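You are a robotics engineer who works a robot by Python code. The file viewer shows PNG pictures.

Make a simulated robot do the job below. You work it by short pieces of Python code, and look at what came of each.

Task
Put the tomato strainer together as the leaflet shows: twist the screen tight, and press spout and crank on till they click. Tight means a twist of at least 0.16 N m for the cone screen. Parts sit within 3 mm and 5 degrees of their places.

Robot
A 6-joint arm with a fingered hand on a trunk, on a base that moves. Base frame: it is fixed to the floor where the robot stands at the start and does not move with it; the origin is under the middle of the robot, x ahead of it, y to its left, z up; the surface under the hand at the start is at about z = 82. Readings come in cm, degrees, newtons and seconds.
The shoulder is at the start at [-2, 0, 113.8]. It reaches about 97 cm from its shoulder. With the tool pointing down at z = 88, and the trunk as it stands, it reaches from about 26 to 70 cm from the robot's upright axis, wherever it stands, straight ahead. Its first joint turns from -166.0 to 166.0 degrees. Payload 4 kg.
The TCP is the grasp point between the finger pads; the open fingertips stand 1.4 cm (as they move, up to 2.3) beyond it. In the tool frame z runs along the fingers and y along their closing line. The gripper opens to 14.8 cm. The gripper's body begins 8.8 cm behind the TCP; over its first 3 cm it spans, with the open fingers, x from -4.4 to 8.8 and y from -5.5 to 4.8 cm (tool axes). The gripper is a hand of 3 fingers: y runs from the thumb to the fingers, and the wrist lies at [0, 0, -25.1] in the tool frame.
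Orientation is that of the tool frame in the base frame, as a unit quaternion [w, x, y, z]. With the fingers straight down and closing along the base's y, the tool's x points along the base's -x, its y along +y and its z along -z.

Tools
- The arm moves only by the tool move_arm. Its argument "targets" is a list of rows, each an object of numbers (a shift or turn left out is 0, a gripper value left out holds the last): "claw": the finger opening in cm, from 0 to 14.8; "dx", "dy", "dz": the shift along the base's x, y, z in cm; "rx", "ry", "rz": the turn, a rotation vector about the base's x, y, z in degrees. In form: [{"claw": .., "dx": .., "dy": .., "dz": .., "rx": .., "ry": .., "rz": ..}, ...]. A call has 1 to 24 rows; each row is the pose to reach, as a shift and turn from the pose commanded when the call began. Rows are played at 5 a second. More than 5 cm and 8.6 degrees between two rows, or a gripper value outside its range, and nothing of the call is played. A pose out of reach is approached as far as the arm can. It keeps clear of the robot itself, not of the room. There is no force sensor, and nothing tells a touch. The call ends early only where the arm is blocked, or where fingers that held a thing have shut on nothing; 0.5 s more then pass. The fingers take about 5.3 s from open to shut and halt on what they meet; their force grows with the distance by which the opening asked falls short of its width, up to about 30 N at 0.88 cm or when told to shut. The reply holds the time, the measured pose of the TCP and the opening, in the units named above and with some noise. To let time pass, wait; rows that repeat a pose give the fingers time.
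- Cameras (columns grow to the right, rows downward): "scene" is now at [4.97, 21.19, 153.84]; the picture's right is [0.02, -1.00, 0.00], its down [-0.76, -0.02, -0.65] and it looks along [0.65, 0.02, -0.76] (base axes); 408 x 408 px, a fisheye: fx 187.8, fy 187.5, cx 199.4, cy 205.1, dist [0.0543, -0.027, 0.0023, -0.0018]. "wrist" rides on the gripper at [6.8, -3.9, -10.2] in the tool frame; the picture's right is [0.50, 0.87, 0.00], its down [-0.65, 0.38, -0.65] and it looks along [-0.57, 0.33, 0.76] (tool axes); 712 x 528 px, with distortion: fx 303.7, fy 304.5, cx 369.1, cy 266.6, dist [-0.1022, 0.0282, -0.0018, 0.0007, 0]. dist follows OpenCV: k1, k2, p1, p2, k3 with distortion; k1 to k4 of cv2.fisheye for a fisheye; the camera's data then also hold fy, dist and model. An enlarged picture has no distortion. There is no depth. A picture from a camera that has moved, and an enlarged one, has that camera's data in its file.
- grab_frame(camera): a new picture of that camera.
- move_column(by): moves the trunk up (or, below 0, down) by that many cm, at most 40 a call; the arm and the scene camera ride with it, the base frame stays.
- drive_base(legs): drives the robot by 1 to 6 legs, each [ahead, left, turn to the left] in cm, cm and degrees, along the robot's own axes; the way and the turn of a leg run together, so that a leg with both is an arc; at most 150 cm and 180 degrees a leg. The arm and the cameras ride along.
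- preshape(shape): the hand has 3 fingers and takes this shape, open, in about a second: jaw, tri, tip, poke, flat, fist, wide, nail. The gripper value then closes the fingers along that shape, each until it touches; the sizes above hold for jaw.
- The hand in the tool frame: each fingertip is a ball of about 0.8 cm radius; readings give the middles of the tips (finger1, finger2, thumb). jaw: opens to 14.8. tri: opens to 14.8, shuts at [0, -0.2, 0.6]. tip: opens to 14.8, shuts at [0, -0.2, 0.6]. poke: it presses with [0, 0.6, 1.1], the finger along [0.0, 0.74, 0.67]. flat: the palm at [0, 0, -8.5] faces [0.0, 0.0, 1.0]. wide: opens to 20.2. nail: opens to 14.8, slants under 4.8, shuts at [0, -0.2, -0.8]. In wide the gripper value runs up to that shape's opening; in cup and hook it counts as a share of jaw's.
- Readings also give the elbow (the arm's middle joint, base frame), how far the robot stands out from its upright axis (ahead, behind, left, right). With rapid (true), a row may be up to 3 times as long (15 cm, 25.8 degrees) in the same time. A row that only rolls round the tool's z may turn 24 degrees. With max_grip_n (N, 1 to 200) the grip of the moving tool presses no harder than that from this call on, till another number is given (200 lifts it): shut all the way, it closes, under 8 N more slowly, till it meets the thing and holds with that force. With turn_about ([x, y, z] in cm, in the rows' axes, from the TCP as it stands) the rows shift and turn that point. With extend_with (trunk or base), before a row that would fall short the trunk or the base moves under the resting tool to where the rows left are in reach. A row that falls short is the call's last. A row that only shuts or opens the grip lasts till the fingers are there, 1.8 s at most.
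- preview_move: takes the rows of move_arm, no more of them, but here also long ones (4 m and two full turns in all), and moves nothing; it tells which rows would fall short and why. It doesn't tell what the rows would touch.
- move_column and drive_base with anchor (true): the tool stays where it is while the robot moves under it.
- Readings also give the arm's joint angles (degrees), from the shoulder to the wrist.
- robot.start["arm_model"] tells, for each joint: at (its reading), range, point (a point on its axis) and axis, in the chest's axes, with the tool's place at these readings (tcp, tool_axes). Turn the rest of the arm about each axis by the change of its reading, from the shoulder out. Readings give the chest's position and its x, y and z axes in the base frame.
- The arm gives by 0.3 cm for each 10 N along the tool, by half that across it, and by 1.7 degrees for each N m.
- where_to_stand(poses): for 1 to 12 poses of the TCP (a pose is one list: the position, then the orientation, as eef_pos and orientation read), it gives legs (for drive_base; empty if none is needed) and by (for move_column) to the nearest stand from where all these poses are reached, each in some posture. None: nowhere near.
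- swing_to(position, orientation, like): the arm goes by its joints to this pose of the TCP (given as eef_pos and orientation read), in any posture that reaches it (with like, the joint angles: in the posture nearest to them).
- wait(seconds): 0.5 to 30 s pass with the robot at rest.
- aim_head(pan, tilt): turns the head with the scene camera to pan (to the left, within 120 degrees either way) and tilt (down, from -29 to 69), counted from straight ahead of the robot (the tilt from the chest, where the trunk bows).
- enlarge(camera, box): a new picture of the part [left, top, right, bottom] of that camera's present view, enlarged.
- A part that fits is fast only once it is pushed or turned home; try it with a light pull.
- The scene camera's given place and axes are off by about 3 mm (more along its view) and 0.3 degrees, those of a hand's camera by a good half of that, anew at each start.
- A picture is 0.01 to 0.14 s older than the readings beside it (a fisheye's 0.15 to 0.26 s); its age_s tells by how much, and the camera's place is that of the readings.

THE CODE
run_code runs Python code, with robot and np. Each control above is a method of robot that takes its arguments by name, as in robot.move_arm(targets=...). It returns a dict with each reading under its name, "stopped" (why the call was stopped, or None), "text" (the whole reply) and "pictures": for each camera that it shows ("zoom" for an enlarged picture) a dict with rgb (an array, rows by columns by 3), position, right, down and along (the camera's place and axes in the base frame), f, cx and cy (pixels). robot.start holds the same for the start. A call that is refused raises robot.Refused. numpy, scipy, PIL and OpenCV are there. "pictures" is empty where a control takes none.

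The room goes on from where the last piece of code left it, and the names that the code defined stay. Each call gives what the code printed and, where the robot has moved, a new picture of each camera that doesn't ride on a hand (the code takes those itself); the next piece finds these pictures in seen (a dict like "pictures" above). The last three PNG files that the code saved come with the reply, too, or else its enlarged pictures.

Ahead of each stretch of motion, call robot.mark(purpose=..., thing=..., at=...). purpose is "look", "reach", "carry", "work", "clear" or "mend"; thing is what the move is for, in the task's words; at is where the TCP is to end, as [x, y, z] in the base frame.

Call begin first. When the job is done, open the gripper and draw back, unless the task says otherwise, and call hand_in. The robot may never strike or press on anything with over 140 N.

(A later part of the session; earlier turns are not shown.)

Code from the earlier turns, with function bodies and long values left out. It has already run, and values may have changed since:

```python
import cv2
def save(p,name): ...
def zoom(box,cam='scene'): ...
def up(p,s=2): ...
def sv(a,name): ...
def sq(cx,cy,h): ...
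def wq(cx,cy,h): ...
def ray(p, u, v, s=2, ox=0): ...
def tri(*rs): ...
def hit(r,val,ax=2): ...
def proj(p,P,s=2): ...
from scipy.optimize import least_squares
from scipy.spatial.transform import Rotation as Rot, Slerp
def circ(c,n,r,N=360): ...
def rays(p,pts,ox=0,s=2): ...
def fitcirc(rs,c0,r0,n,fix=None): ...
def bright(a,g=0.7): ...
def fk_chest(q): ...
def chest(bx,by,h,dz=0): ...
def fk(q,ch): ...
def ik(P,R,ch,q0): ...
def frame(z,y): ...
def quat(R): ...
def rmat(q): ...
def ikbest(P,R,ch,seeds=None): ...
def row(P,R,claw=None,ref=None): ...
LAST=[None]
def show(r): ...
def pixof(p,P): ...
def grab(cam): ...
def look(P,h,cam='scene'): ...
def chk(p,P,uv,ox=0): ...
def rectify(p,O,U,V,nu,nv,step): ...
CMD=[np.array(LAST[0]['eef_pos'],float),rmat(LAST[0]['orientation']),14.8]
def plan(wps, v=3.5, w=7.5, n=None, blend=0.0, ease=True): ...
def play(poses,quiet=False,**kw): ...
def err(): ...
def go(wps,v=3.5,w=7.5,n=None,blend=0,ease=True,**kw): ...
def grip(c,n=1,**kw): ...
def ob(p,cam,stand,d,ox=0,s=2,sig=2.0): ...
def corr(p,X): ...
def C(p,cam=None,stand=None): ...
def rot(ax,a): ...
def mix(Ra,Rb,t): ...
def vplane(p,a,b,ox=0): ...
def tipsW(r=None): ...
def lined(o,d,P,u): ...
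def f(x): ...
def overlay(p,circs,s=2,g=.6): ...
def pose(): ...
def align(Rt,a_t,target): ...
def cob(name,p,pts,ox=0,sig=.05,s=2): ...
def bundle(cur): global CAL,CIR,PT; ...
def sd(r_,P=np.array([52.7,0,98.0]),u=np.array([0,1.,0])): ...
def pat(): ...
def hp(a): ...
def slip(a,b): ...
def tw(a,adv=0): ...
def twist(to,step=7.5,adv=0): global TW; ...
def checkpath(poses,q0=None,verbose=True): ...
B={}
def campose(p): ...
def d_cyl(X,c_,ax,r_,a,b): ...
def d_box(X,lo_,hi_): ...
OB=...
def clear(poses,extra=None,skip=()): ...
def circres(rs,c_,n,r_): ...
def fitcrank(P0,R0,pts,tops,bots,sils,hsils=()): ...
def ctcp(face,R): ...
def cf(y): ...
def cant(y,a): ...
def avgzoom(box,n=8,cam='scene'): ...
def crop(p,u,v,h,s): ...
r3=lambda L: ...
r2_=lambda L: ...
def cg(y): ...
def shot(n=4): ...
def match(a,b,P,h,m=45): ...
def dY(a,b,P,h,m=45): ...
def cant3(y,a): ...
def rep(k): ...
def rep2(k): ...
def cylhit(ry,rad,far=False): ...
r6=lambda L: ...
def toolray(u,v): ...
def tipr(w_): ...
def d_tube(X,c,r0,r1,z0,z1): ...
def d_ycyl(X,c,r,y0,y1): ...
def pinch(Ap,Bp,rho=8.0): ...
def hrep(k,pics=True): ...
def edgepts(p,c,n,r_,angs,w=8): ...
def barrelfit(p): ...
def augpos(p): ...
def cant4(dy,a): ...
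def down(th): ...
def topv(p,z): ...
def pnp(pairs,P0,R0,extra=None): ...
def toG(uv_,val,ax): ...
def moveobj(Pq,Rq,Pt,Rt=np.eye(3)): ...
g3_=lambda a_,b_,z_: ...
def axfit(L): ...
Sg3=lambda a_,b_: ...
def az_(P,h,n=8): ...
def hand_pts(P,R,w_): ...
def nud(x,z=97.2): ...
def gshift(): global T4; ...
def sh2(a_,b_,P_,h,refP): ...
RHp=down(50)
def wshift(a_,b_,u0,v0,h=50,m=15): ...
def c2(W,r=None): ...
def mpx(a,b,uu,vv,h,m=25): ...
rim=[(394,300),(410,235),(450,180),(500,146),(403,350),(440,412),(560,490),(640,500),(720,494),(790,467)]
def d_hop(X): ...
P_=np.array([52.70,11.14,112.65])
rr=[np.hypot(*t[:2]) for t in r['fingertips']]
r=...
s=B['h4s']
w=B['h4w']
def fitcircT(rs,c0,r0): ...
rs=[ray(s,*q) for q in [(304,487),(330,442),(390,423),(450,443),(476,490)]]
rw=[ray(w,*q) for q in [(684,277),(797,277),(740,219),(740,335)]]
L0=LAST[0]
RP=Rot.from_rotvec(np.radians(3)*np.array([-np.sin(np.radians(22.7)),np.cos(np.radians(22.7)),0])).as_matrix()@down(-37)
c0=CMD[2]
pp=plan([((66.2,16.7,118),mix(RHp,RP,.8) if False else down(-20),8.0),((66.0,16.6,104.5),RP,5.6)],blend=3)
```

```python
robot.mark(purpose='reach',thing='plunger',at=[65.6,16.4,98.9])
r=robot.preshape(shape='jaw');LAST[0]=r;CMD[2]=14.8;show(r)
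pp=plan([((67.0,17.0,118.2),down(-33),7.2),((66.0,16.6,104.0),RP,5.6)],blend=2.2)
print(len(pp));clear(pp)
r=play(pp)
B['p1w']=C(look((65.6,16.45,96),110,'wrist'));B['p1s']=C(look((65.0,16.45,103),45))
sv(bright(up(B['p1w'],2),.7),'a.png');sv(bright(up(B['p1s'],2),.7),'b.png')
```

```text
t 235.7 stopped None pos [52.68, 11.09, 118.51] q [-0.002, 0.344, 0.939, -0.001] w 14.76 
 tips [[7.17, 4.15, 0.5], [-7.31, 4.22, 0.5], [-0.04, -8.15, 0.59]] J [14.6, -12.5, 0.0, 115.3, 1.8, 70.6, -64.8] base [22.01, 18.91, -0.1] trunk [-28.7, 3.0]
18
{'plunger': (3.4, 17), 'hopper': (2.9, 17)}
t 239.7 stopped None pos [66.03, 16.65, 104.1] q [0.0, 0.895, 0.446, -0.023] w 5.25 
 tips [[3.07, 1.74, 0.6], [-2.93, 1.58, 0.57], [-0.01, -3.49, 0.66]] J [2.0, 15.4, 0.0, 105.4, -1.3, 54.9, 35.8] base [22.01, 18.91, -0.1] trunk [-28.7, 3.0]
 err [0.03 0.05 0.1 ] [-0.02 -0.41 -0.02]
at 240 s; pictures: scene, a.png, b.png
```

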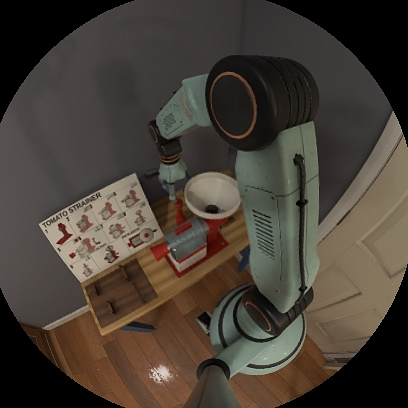

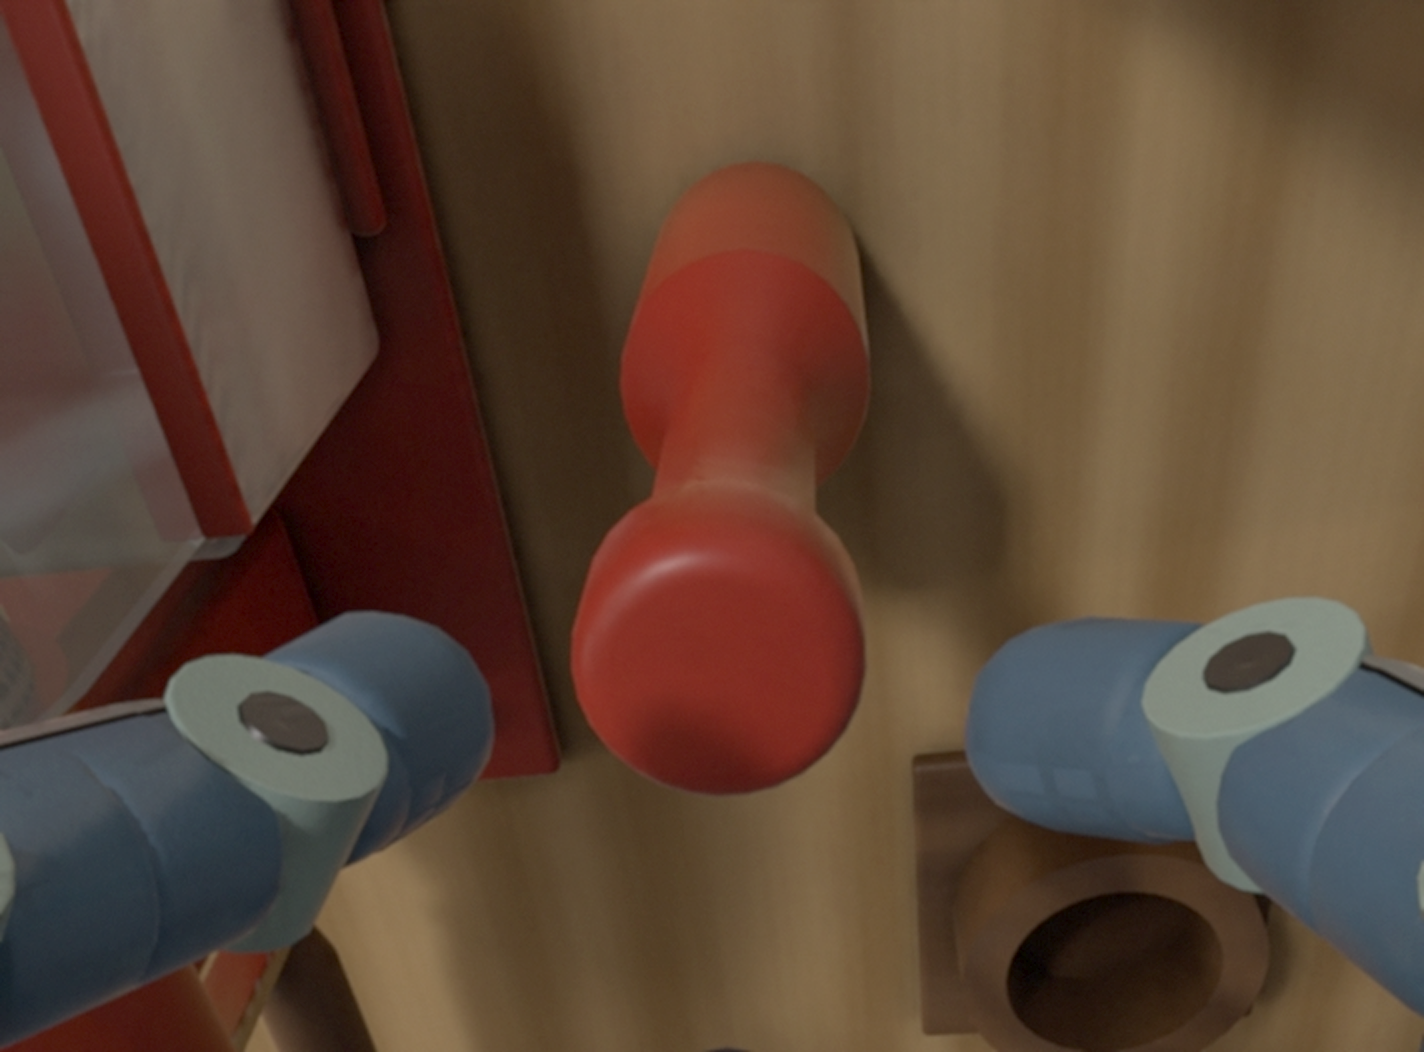

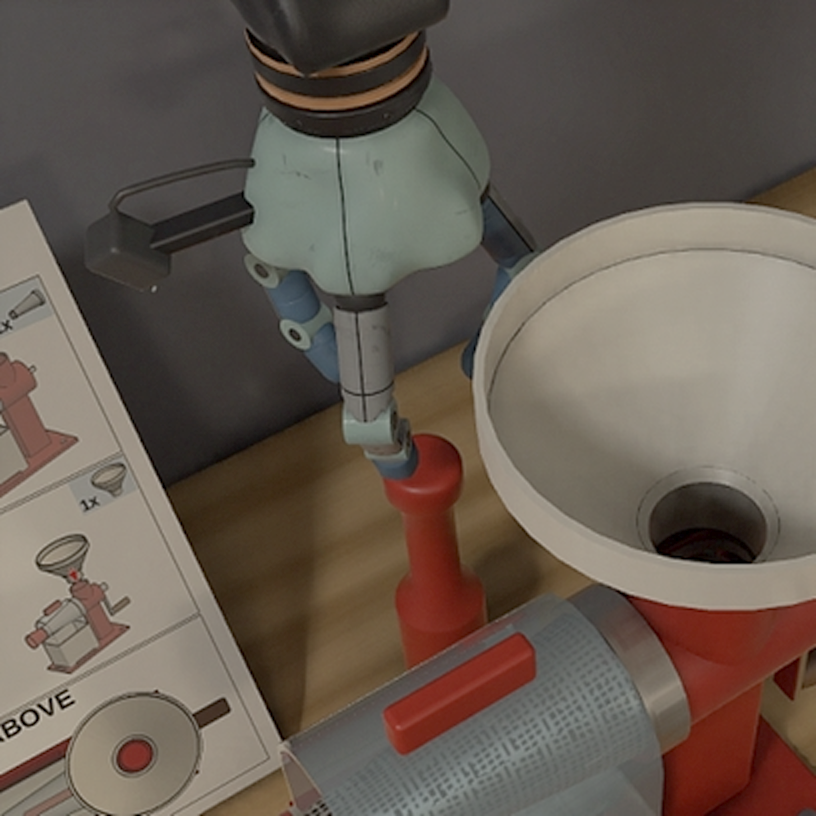

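```python
w=B['p1w'];s=B['pl0']
print('bottom',fitcirc([ray(w,*q) for q in [(665,222),(700,180),(758,162),(815,183),(850,228)]],(65.6,16.4,81.9),2.1,(0,0,1),fix=[2]))
sw=[ray(w,*q) for q in [(621,375),(650,295),(700,260),(750,250),(805,266),(850,315),(870,380),(850,447),(635,435)]]
ss=[ray(s,*q) for q in [(316,520),(330,545),(365,558),(407,515),(392,493),(324,498)]]
print('shoulder',fitcirc(sw+ss,(65.6,16.4,90),2.1,(0,0,1)))
kw=[ray(w,*q) for q in [(572,660),(600,738),(660,783),(720,795),(790,778),(845,722),(864,655)]]
ks=[ray(s,*q) for q in [(303,385),(315,362),(344,351),(372,361),(385,385)]]
print('knob top sil',fitcirc(kw+ks,(65.6,16.4,99),1.7,(0,0,1)))
kl=[ray(s,*q) for q in [(306,405),(320,425),(345,432),(372,423),(384,405)]]+[ray(w,*q) for q in [(595,555),(620,520),(650,499),(817,515),(845,552)]]
print('knob low',fitcirc(kl,(65.6,16.4,98),1.7,(0,0,1)))
a=s['rgb'][165:300,135:225];sv(bright(cv2.resize(a,None,fx=7,fy=7,interpolation=cv2.INTER_CUBIC),.6),'a.png')
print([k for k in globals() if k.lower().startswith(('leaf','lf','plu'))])
```

```text
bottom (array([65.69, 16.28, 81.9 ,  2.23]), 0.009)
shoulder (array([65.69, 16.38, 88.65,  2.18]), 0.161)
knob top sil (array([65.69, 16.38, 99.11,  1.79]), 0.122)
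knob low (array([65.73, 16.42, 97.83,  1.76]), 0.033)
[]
at 240 s; pictures: a.png
```

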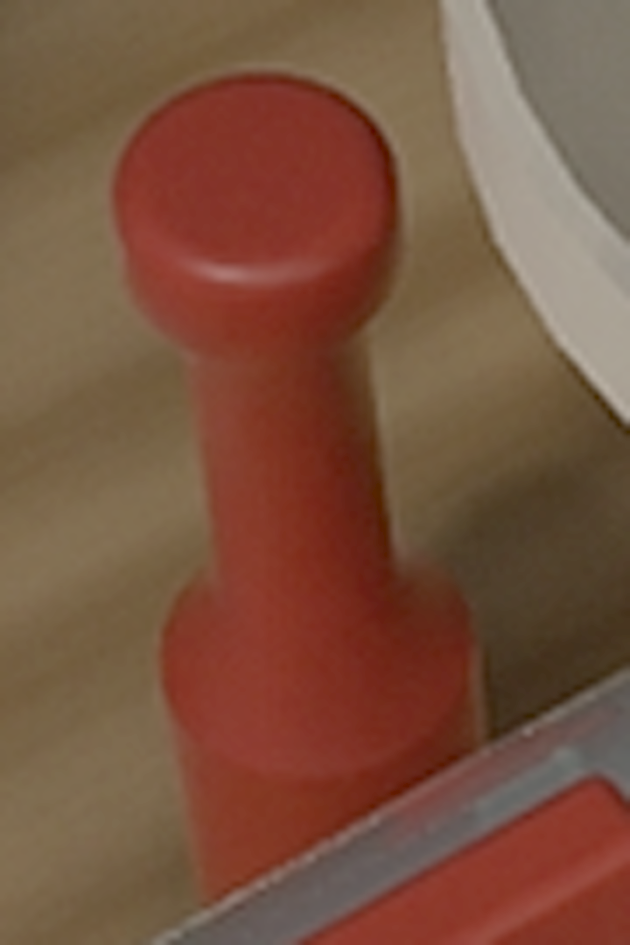

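```python
PP=np.array([65.70,16.38,98.95])
pp=plan([((65.75,16.4,101.5),RP,5.6),(PP,RP,5.6)],v=1.6,blend=.5);clear(pp)
r=play(pp)
B['p2w']=C(grab('wrist'));B['p2s']=C(look((65.0,16.45,101),30))
sv(overlay(B['p2w'],[((65.69,16.38,99.11),(0,0,1),1.79)]),'a.png');sv(overlay(B['p2s'],[((65.69,16.38,99.11),(0,0,1),1.79)]),'b.png');print(tipsW())
```

```text
{'spout': (5.3, 4), 'barrel': (5.8, 4), 'plunger': (0.5, 4), 'hopper': (2.0, 4), 'guard': (3.4, 4)}
t 241.2 stopped None pos [65.78, 16.22, 98.91] q [0.0, 0.894, 0.447, -0.024] w 5.59 
 tips [[3.08, 1.85, 0.61], [-3.1, 1.81, 0.64], [0.02, -3.57, 0.59]] J [2.3, 19.5, 0.0, 108.8, -1.4, 47.5, 35.8] base [22.01, 18.91, -0.1] trunk [-28.7, 3.0]
 err [ 0.08 -0.16 -0.04] [-0.07 -0.3   0.13]
[[69.08 17.56 98.13]
 [65.34 12.64 98.36]
 [62.91 18.37 98.4 ]]
at 241 s; pictures: scene, a.png, b.png
```

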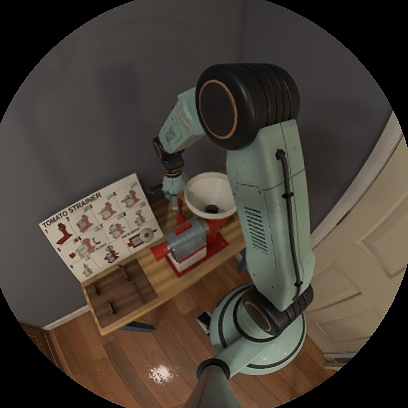

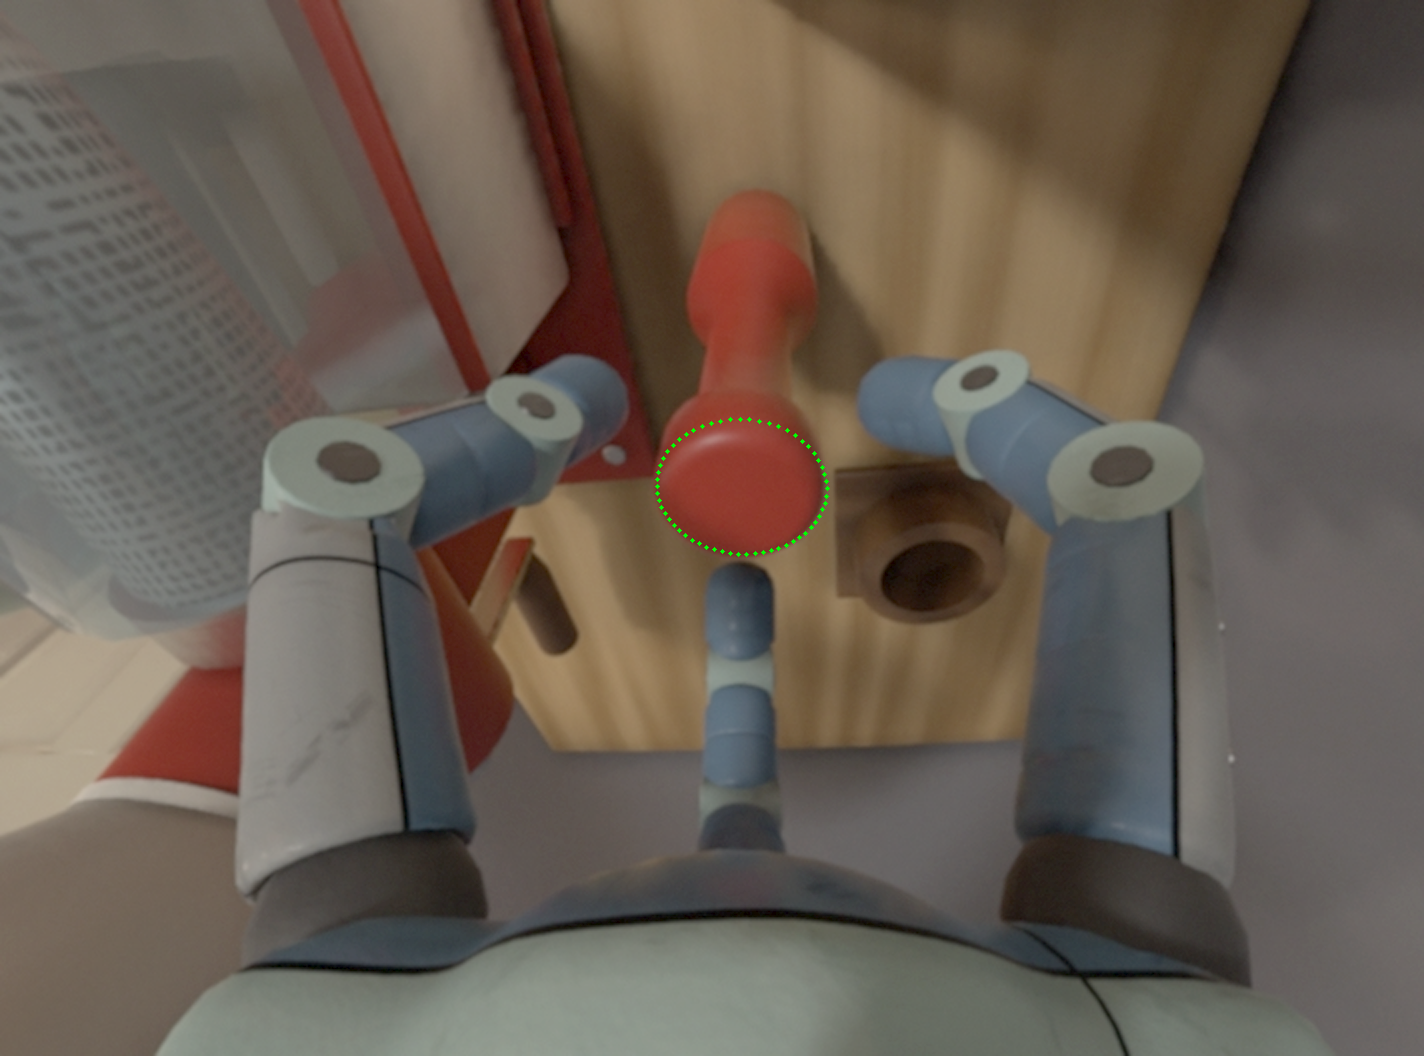

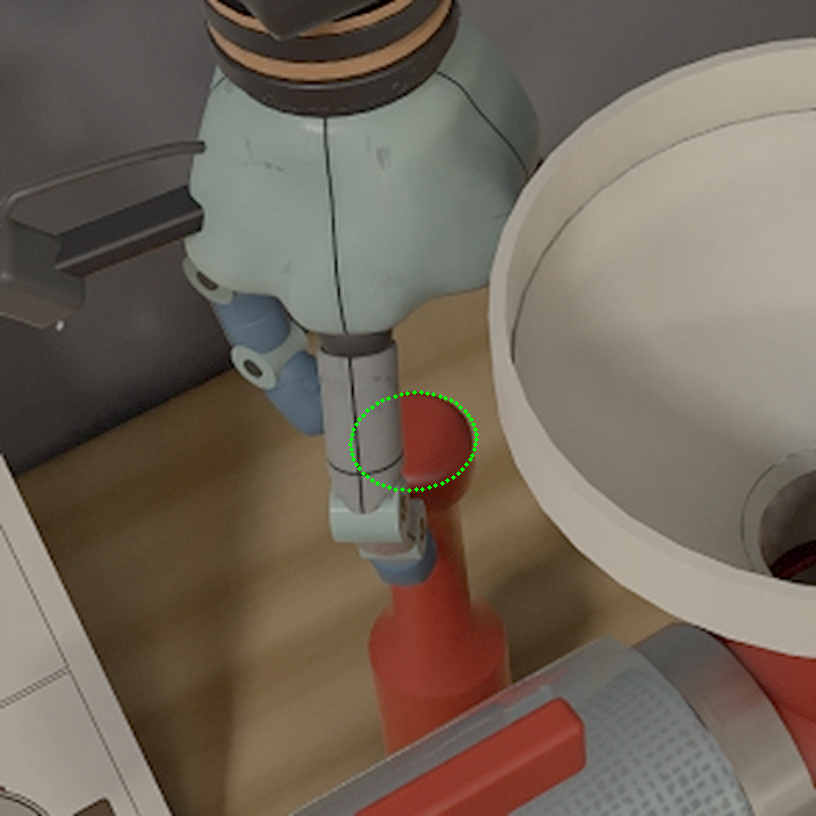

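```python
PP=np.array([65.68,16.42,99.08])
r=play([(PP,RP,5.0),(PP,RP,4.4),(PP,RP,0)],max_grip_n=10)
PB=[230,80,513,290]
B['p3w']=C(avgzoom(PB,4,'wrist'));B['p3s']=C(look((65.6,16.45,95),22))
cs=[((65.69,16.38,99.11),(0,0,1),1.79),((65.69,16.38,88.65),(0,0,1),2.18),((65.69,16.38,81.9),(0,0,1),2.18)]
sv(overlay(B['p3w'],cs),'a.png');sv(overlay(B['p3s'],cs),'b.png');print(tipsW())
```

```text
t 243.9 stopped None pos [65.76, 16.38, 99.01] q [0.0, 0.894, 0.447, -0.024] w 3.21 
 tips [[2.33, 1.48, 0.57], [-0.82, 0.49, 0.62], [0.0, -2.7, 0.47]] J [2.3, 19.4, 0.0, 108.7, -1.4, 47.6, 35.7] base [22.01, 18.91, -0.1] trunk [-28.7, 3.0]
 err [ 0.08 -0.04 -0.07] [-0.07 -0.3   0.13]
[[68.31 17.34 98.31]
 [65.63 15.42 98.42]
 [63.58 17.99 98.6 ]]
at 244 s; pictures: scene, a.png, b.png
```

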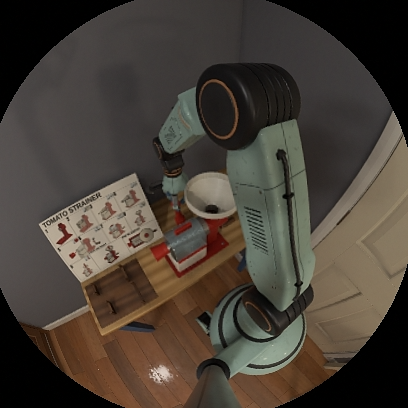

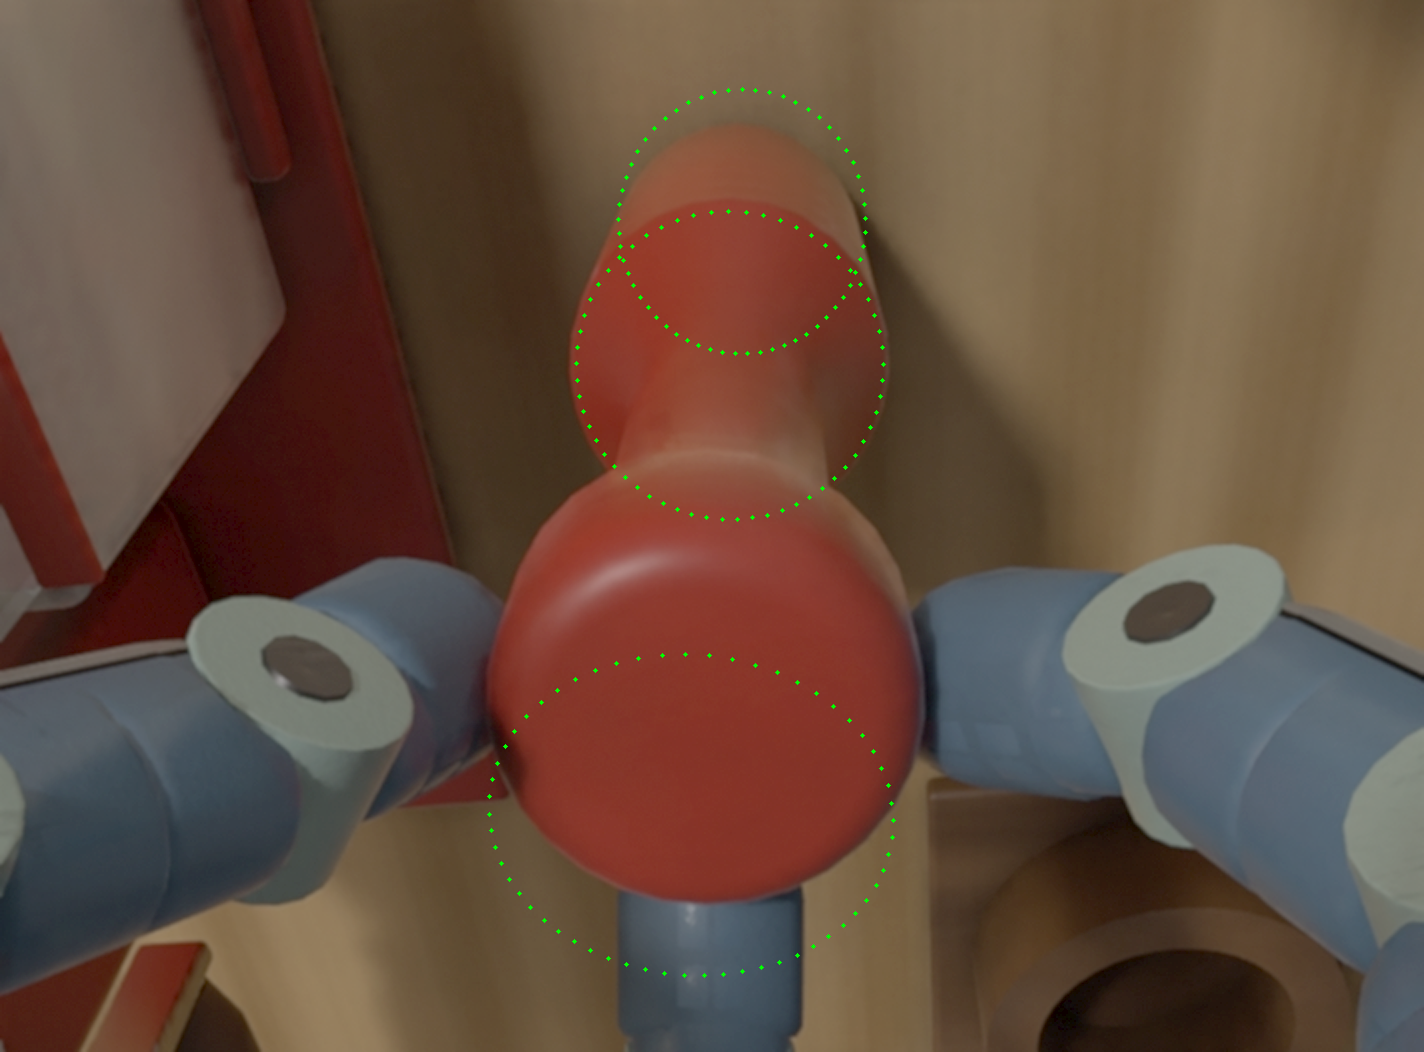

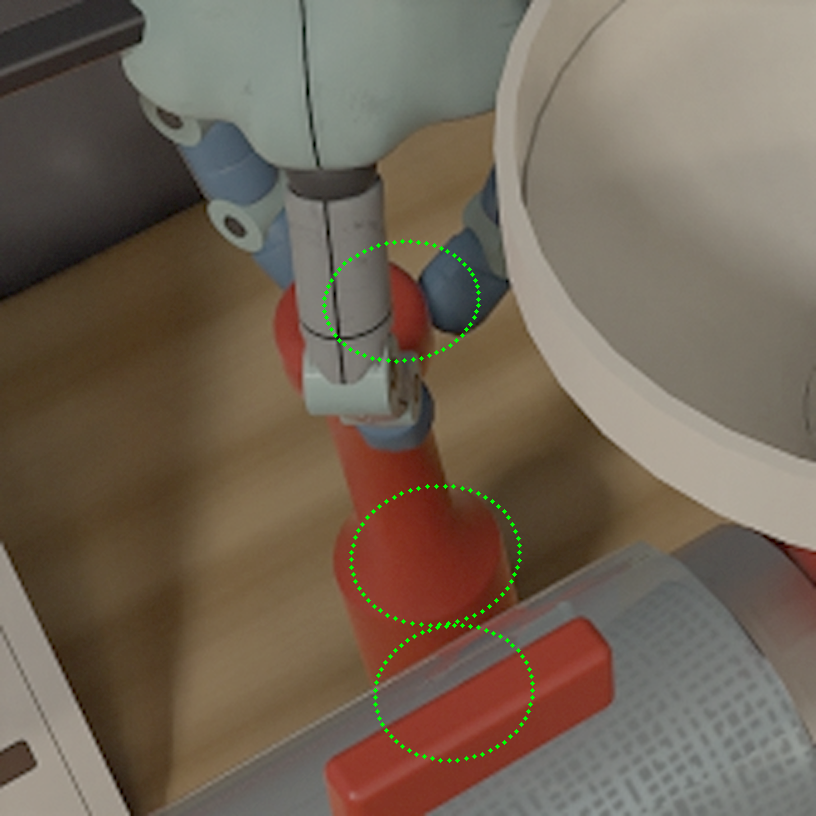

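```python
print(LAST[0]['text'])
w=B['p3w'];s=B['p3s']
print('bottom',fitcirc([ray(w,*q) for q in [(625,205),(660,155),(700,132),(738,125),(790,137),(830,168),(853,205)]],(65.6,16.4,81.9),2.1,(0,0,1),fix=[2]))
sw=[ray(w,*q) for q in [(570,360),(590,280),(650,218),(730,198),(810,220),(868,285),(889,360),(870,437),(585,430)]]
ss=[ray(s,*q) for q in [(334,562),(350,602),(385,626),(420,631),(465,618),(495,585),(502,555)]]
print('shoulder',fitcirc(sw+ss,(65.6,16.4,90),2.1,(0,.1,1)))
kw=[ray(w,*q) for q in [(488,700),(515,800),(600,878),(705,904),(810,878),(893,800),(924,700)]]
ks=[ray(s,*q) for q in [(275,325),(285,293),(395,268),(420,290),(429,320)]]
print('knob top sil',fitcirc(kw+ks,(65.6,16.4,99),1.7,(0,.1,1)))
sv(bright(up(C(grab('wrist')),2),.7),'a.png')
```

```text
t: 243.9
eef_pos: [65.76, 16.38, 99.01]
orientation: [0.0, 0.894, 0.447, -0.024]
gripper_width: 3.21
shape: jaw
fingertips: [[2.33, 1.48, 0.57], [-0.82, 0.49, 0.62], [0.0, -2.7, 0.47]]
joint angles: [2.3, 19.4, 0.0, 108.7, -1.4, 47.6, 35.7]
elbow: [39.89, 17.89, 145.83]
joints allow a turn about the tool's z of: [130.0, -200.0]
trunk travel left (down, up): [-28.7, 3.0]
robot x, y, heading: [22.01, 18.91, -0.1]
stands out: [50.6, 26.8, 35.6, 26.0]
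chest position: [16.87, 18.52, 114.23]
chest axes: [[0.993, 0.0014, -0.1184], [-0.0014, 1.0, 0.0], [0.1184, 0.0002, 0.993]]
head pan, tilt: [-35.0, 51.9]
bottom (array([65.57, 15.81, 81.9 ,  2.22]), 0.005)
shoulder (array([65.71, 16.69, 88.94,  2.21]), 0.146)
knob top sil (array([65.92, 17.59, 99.18,  1.79]), 0.167)
at 244 s; pictures: a.png
```

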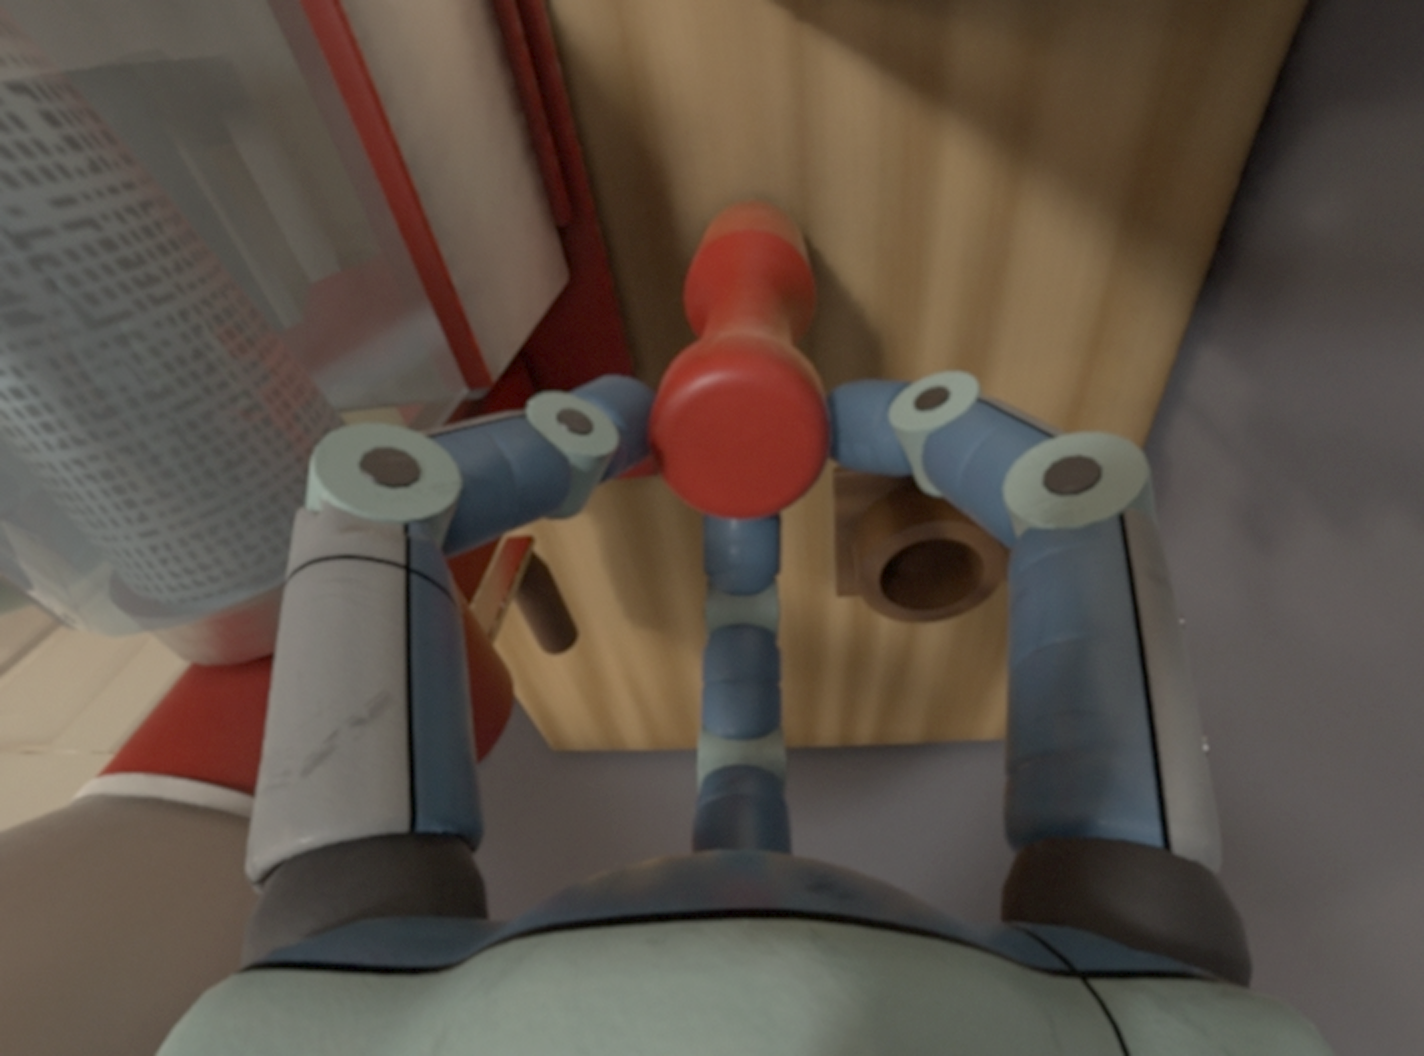

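```python
PP2=np.array([65.58,15.93,99.05])
robot.mark(purpose='mend',thing='plunger',at=[float(x) for x in PP2])
r=play([(PP,RP,4.0)]+[(PP+(PP2-PP)*t,RP,c_) for t,c_ in ((.3,4.35),(.7,4.7),(1,4.7))])
B['p4w']=C(avgzoom(PB,4,'wrist'));B['p4s']=C(look((65.6,16.45,95),22))
cs=[((65.58,15.9,99.11),(0,0,1),1.79),((65.58,15.9,88.8),(0,0,1),2.18),((65.58,15.9,81.9),(0,0,1),2.18)]
sv(overlay(B['p4w'],cs),'a.png');sv(overlay(B['p4s'],cs),'b.png');print(tipsW())
```

```text
t 245.6 stopped None pos [65.68, 15.86, 99.03] q [0.0, 0.894, 0.447, -0.024] w 4.71 
 tips [[2.68, 1.61, 0.6], [-2.72, 1.63, 0.6], [-0.05, -3.07, 0.56]] J [2.9, 19.3, 0.0, 108.9, -1.4, 47.5, 35.1] base [22.01, 18.91, -0.1] trunk [-28.7, 3.0]
 err [ 0.1  -0.07 -0.02] [-0.07 -0.3   0.13]
[[68.55 17.02 98.28]
 [65.33 12.69 98.51]
 [63.17 17.65 98.54]]
at 246 s; pictures: scene, a.png, b.png
```

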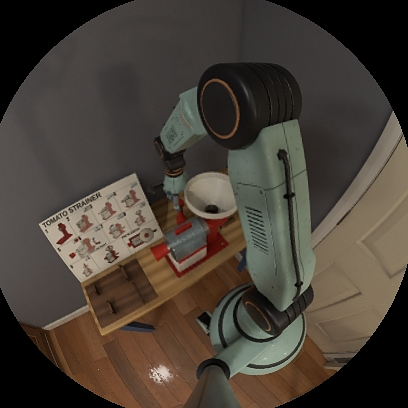

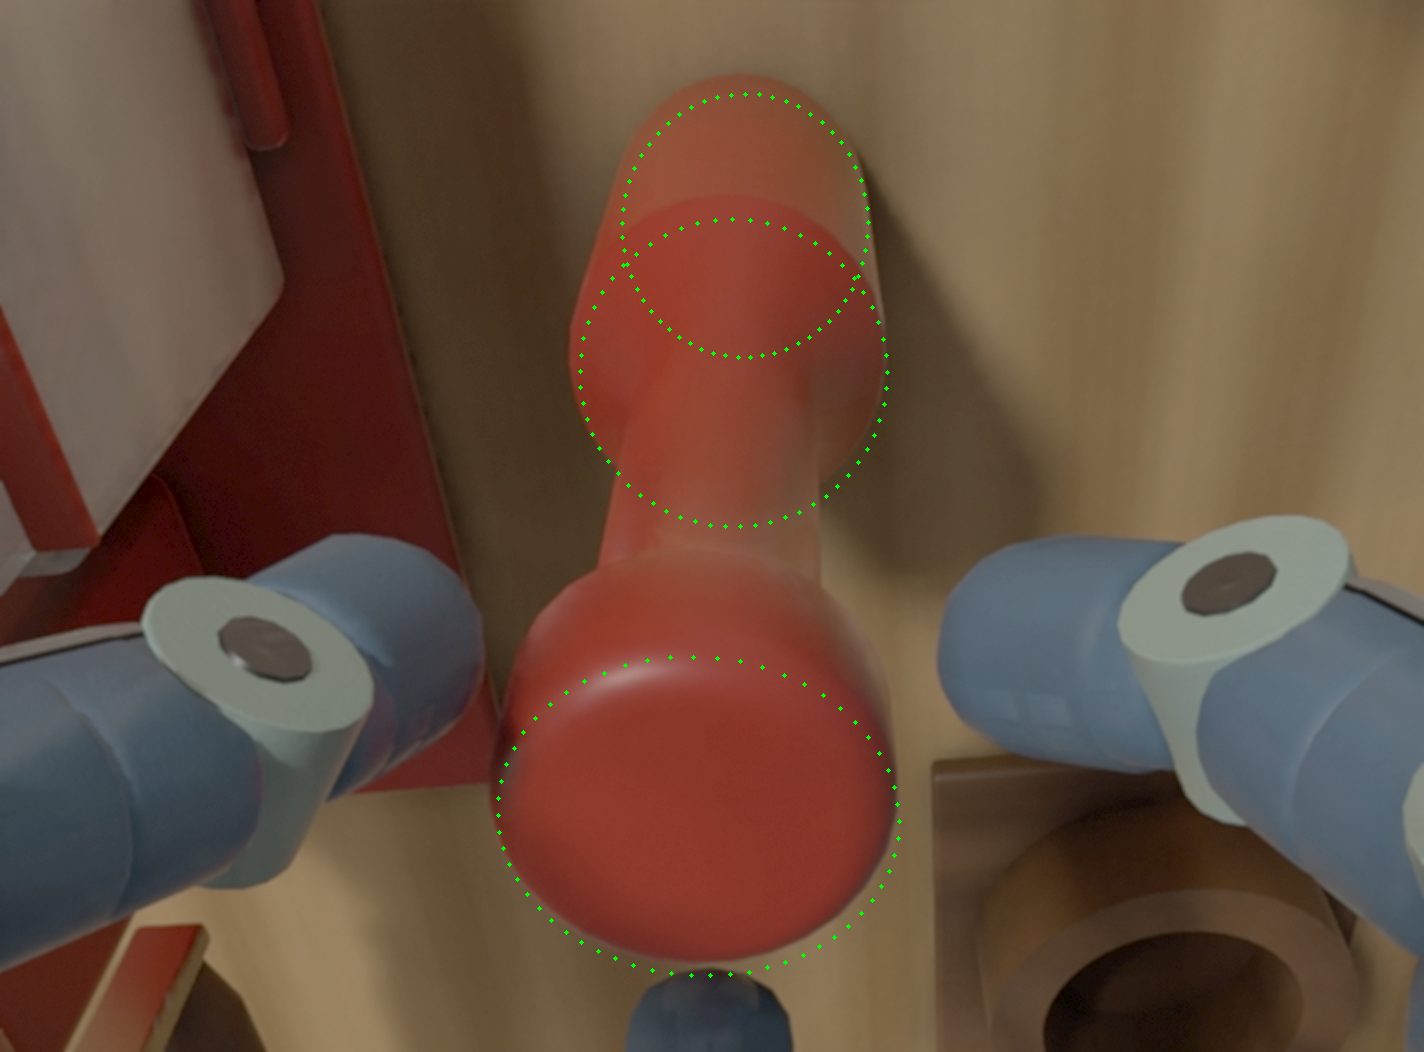

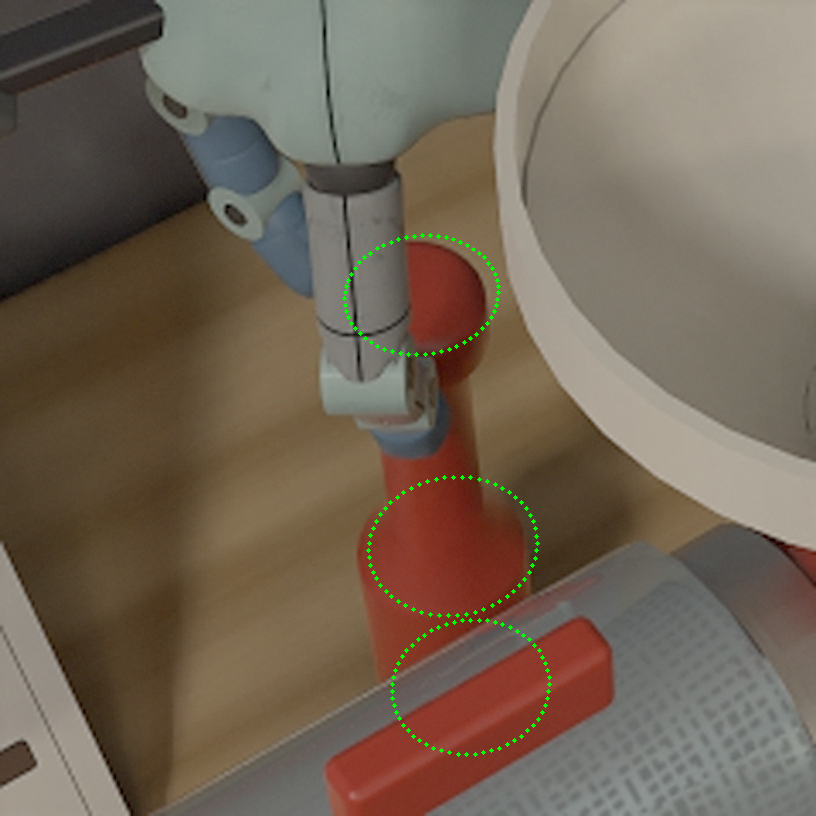

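```python
PP3=np.array([65.56,16.20,99.08])
robot.mark(purpose='reach',thing='plunger',at=[float(x) for x in PP3])
r=play([(PP3,RP,4.35),(PP3,RP,4.0),(PP3,RP,3.65),(PP3,RP,3.2)])
B['p5w']=C(avgzoom(PB,4,'wrist'));B['p5s']=C(look((65.6,16.45,95),22))
cs=[((65.58,16.17,99.11),(0,0,1),1.79),((65.58,16.17,88.8),(0,0,1),2.18),((65.58,16.17,81.9),(0,0,1),2.18)]
sv(overlay(B['p5w'],cs),'a.png');sv(overlay(B['p5s'],cs),'b.png');print(tipsW(),[np.hypot(*t[:2]) for t in r['fingertips']])
```

```text
t 247.0 stopped None pos [65.61, 16.04, 98.96] q [0.0, 0.894, 0.447, -0.024] w 3.71 
 tips [[2.15, 1.16, 0.49], [-1.96, 1.06, 0.52], [0.04, -2.45, 0.52]] J [2.6, 19.2, 0.0, 109.0, -1.4, 47.4, 35.5] base [22.01, 18.91, -0.1] trunk [-28.7, 3.0]
 err [ 0.05 -0.16 -0.12] [-0.07 -0.3   0.13]
[[67.8  17.05 98.35]
 [65.26 13.83 98.5 ]
 [63.65 17.53 98.49]] [np.float64(2.4429695045169924), np.float64(2.228272873774664), np.float64(2.4503265088555035)]
at 247 s; pictures: scene, a.png, b.png
```

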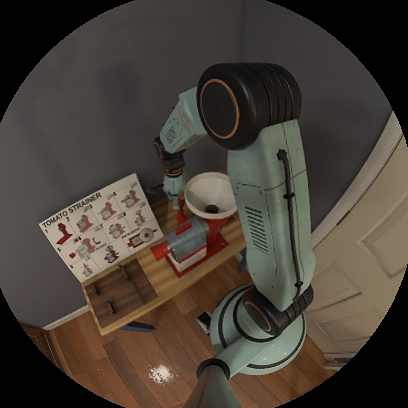

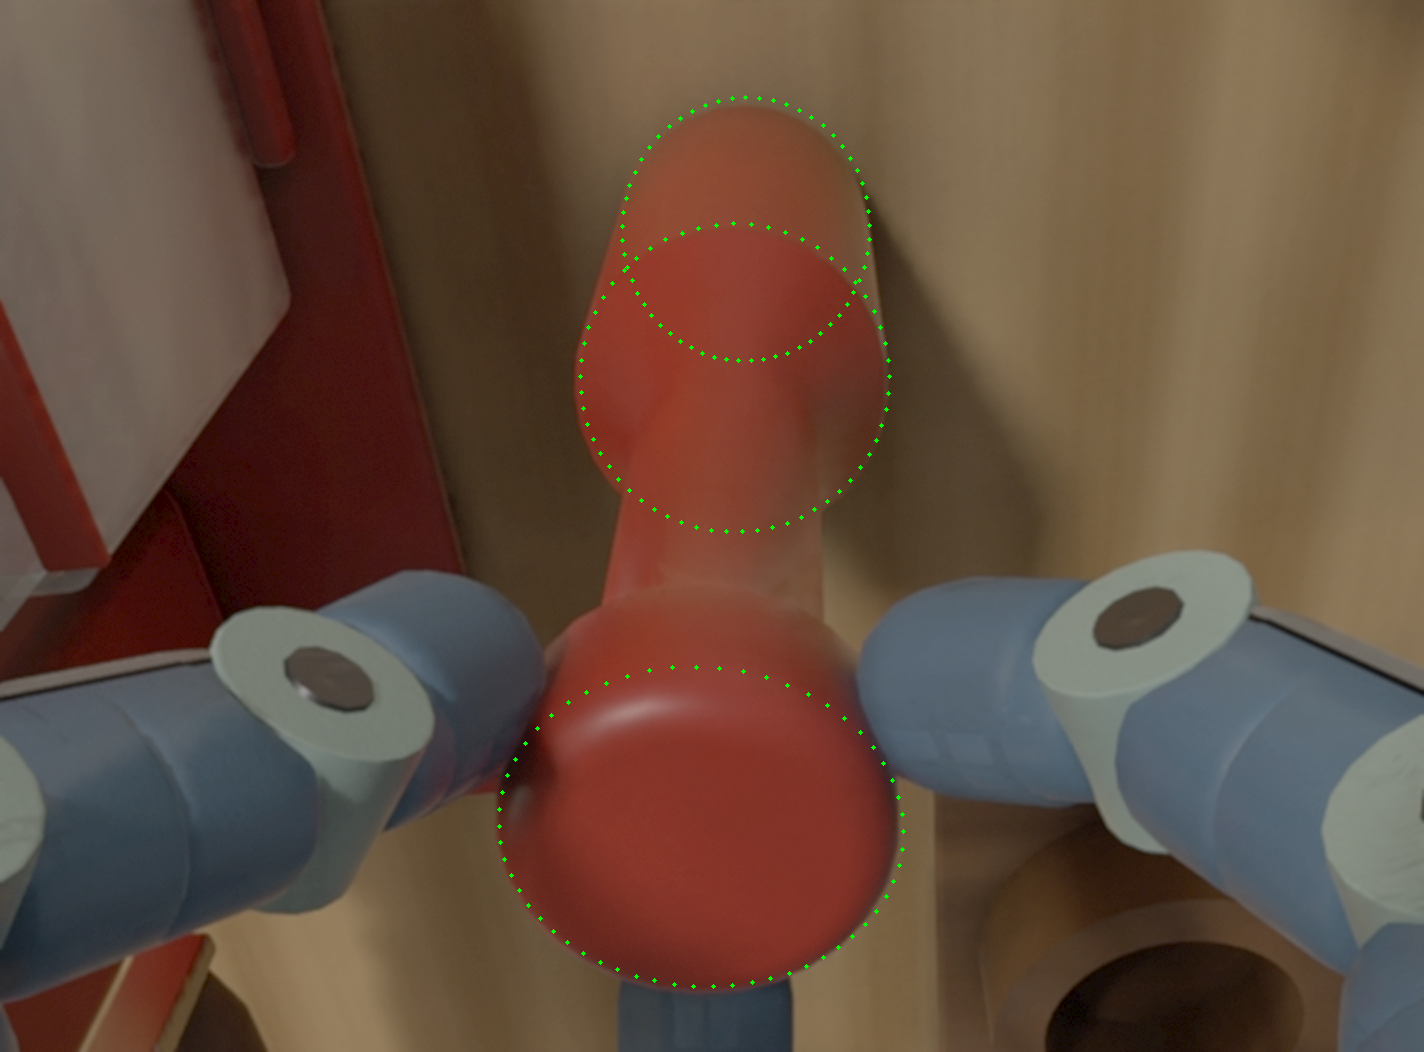

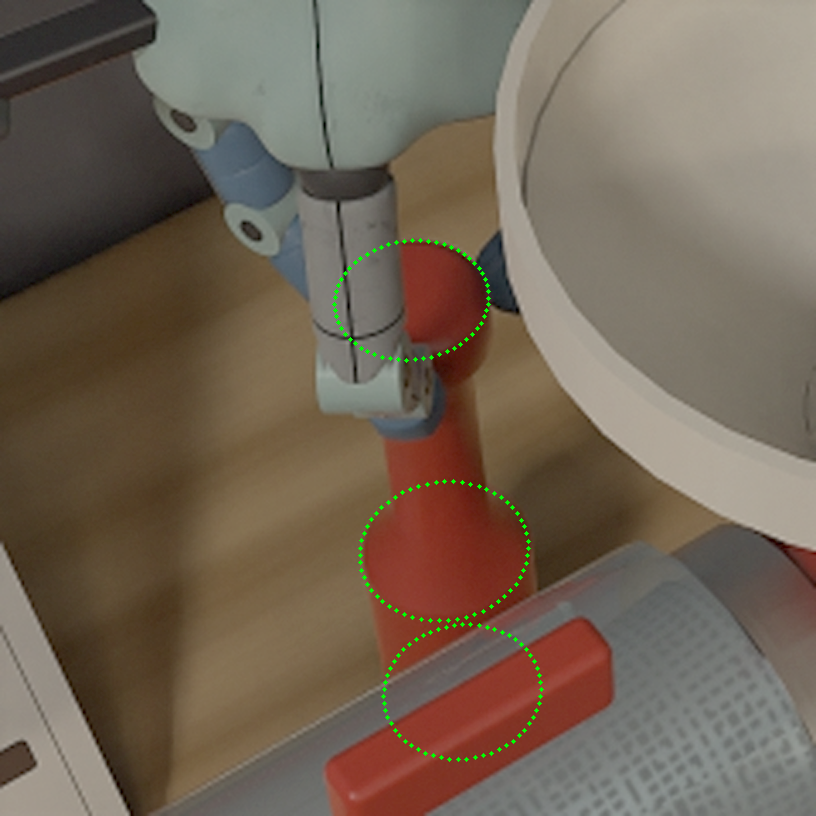

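```python
robot.mark(purpose='carry',thing='plunger',at=[52.7,11.1,118])
r=play([(PP3+[0,0,z],RP,3.2) for z in (.4,1.2,2.3,3.2)])
B['p6w']=C(avgzoom(PB,4,'wrist'));B['p6s']=C(look((65.6,16.45,97),22))
sv(bright(up(B['p6w'],2),.6),'a.png');sv(bright(up(B['p6s'],2),.6),'b.png');print([np.hypot(*t[:2]) for t in r['fingertips']])
```

```text
t 248.3 stopped None pos [65.69, 16.17, 102.26] q [0.0, 0.894, 0.447, -0.024] w 3.74 
 tips [[1.97, 1.13, 0.5], [-1.87, 1.08, 0.44], [0.04, -2.45, 0.52]] J [2.6, 16.3, 0.0, 107.4, -1.3, 52.0, 35.3] base [22.01, 18.91, -0.1] trunk [-28.7, 3.0]
 err [ 0.13 -0.03 -0.02] [-0.07 -0.3   0.13]
[np.float64(2.2710790386950426), np.float64(2.1594675269612185), np.float64(2.4503265088555035)]
at 248 s; pictures: scene, a.png, b.png
```

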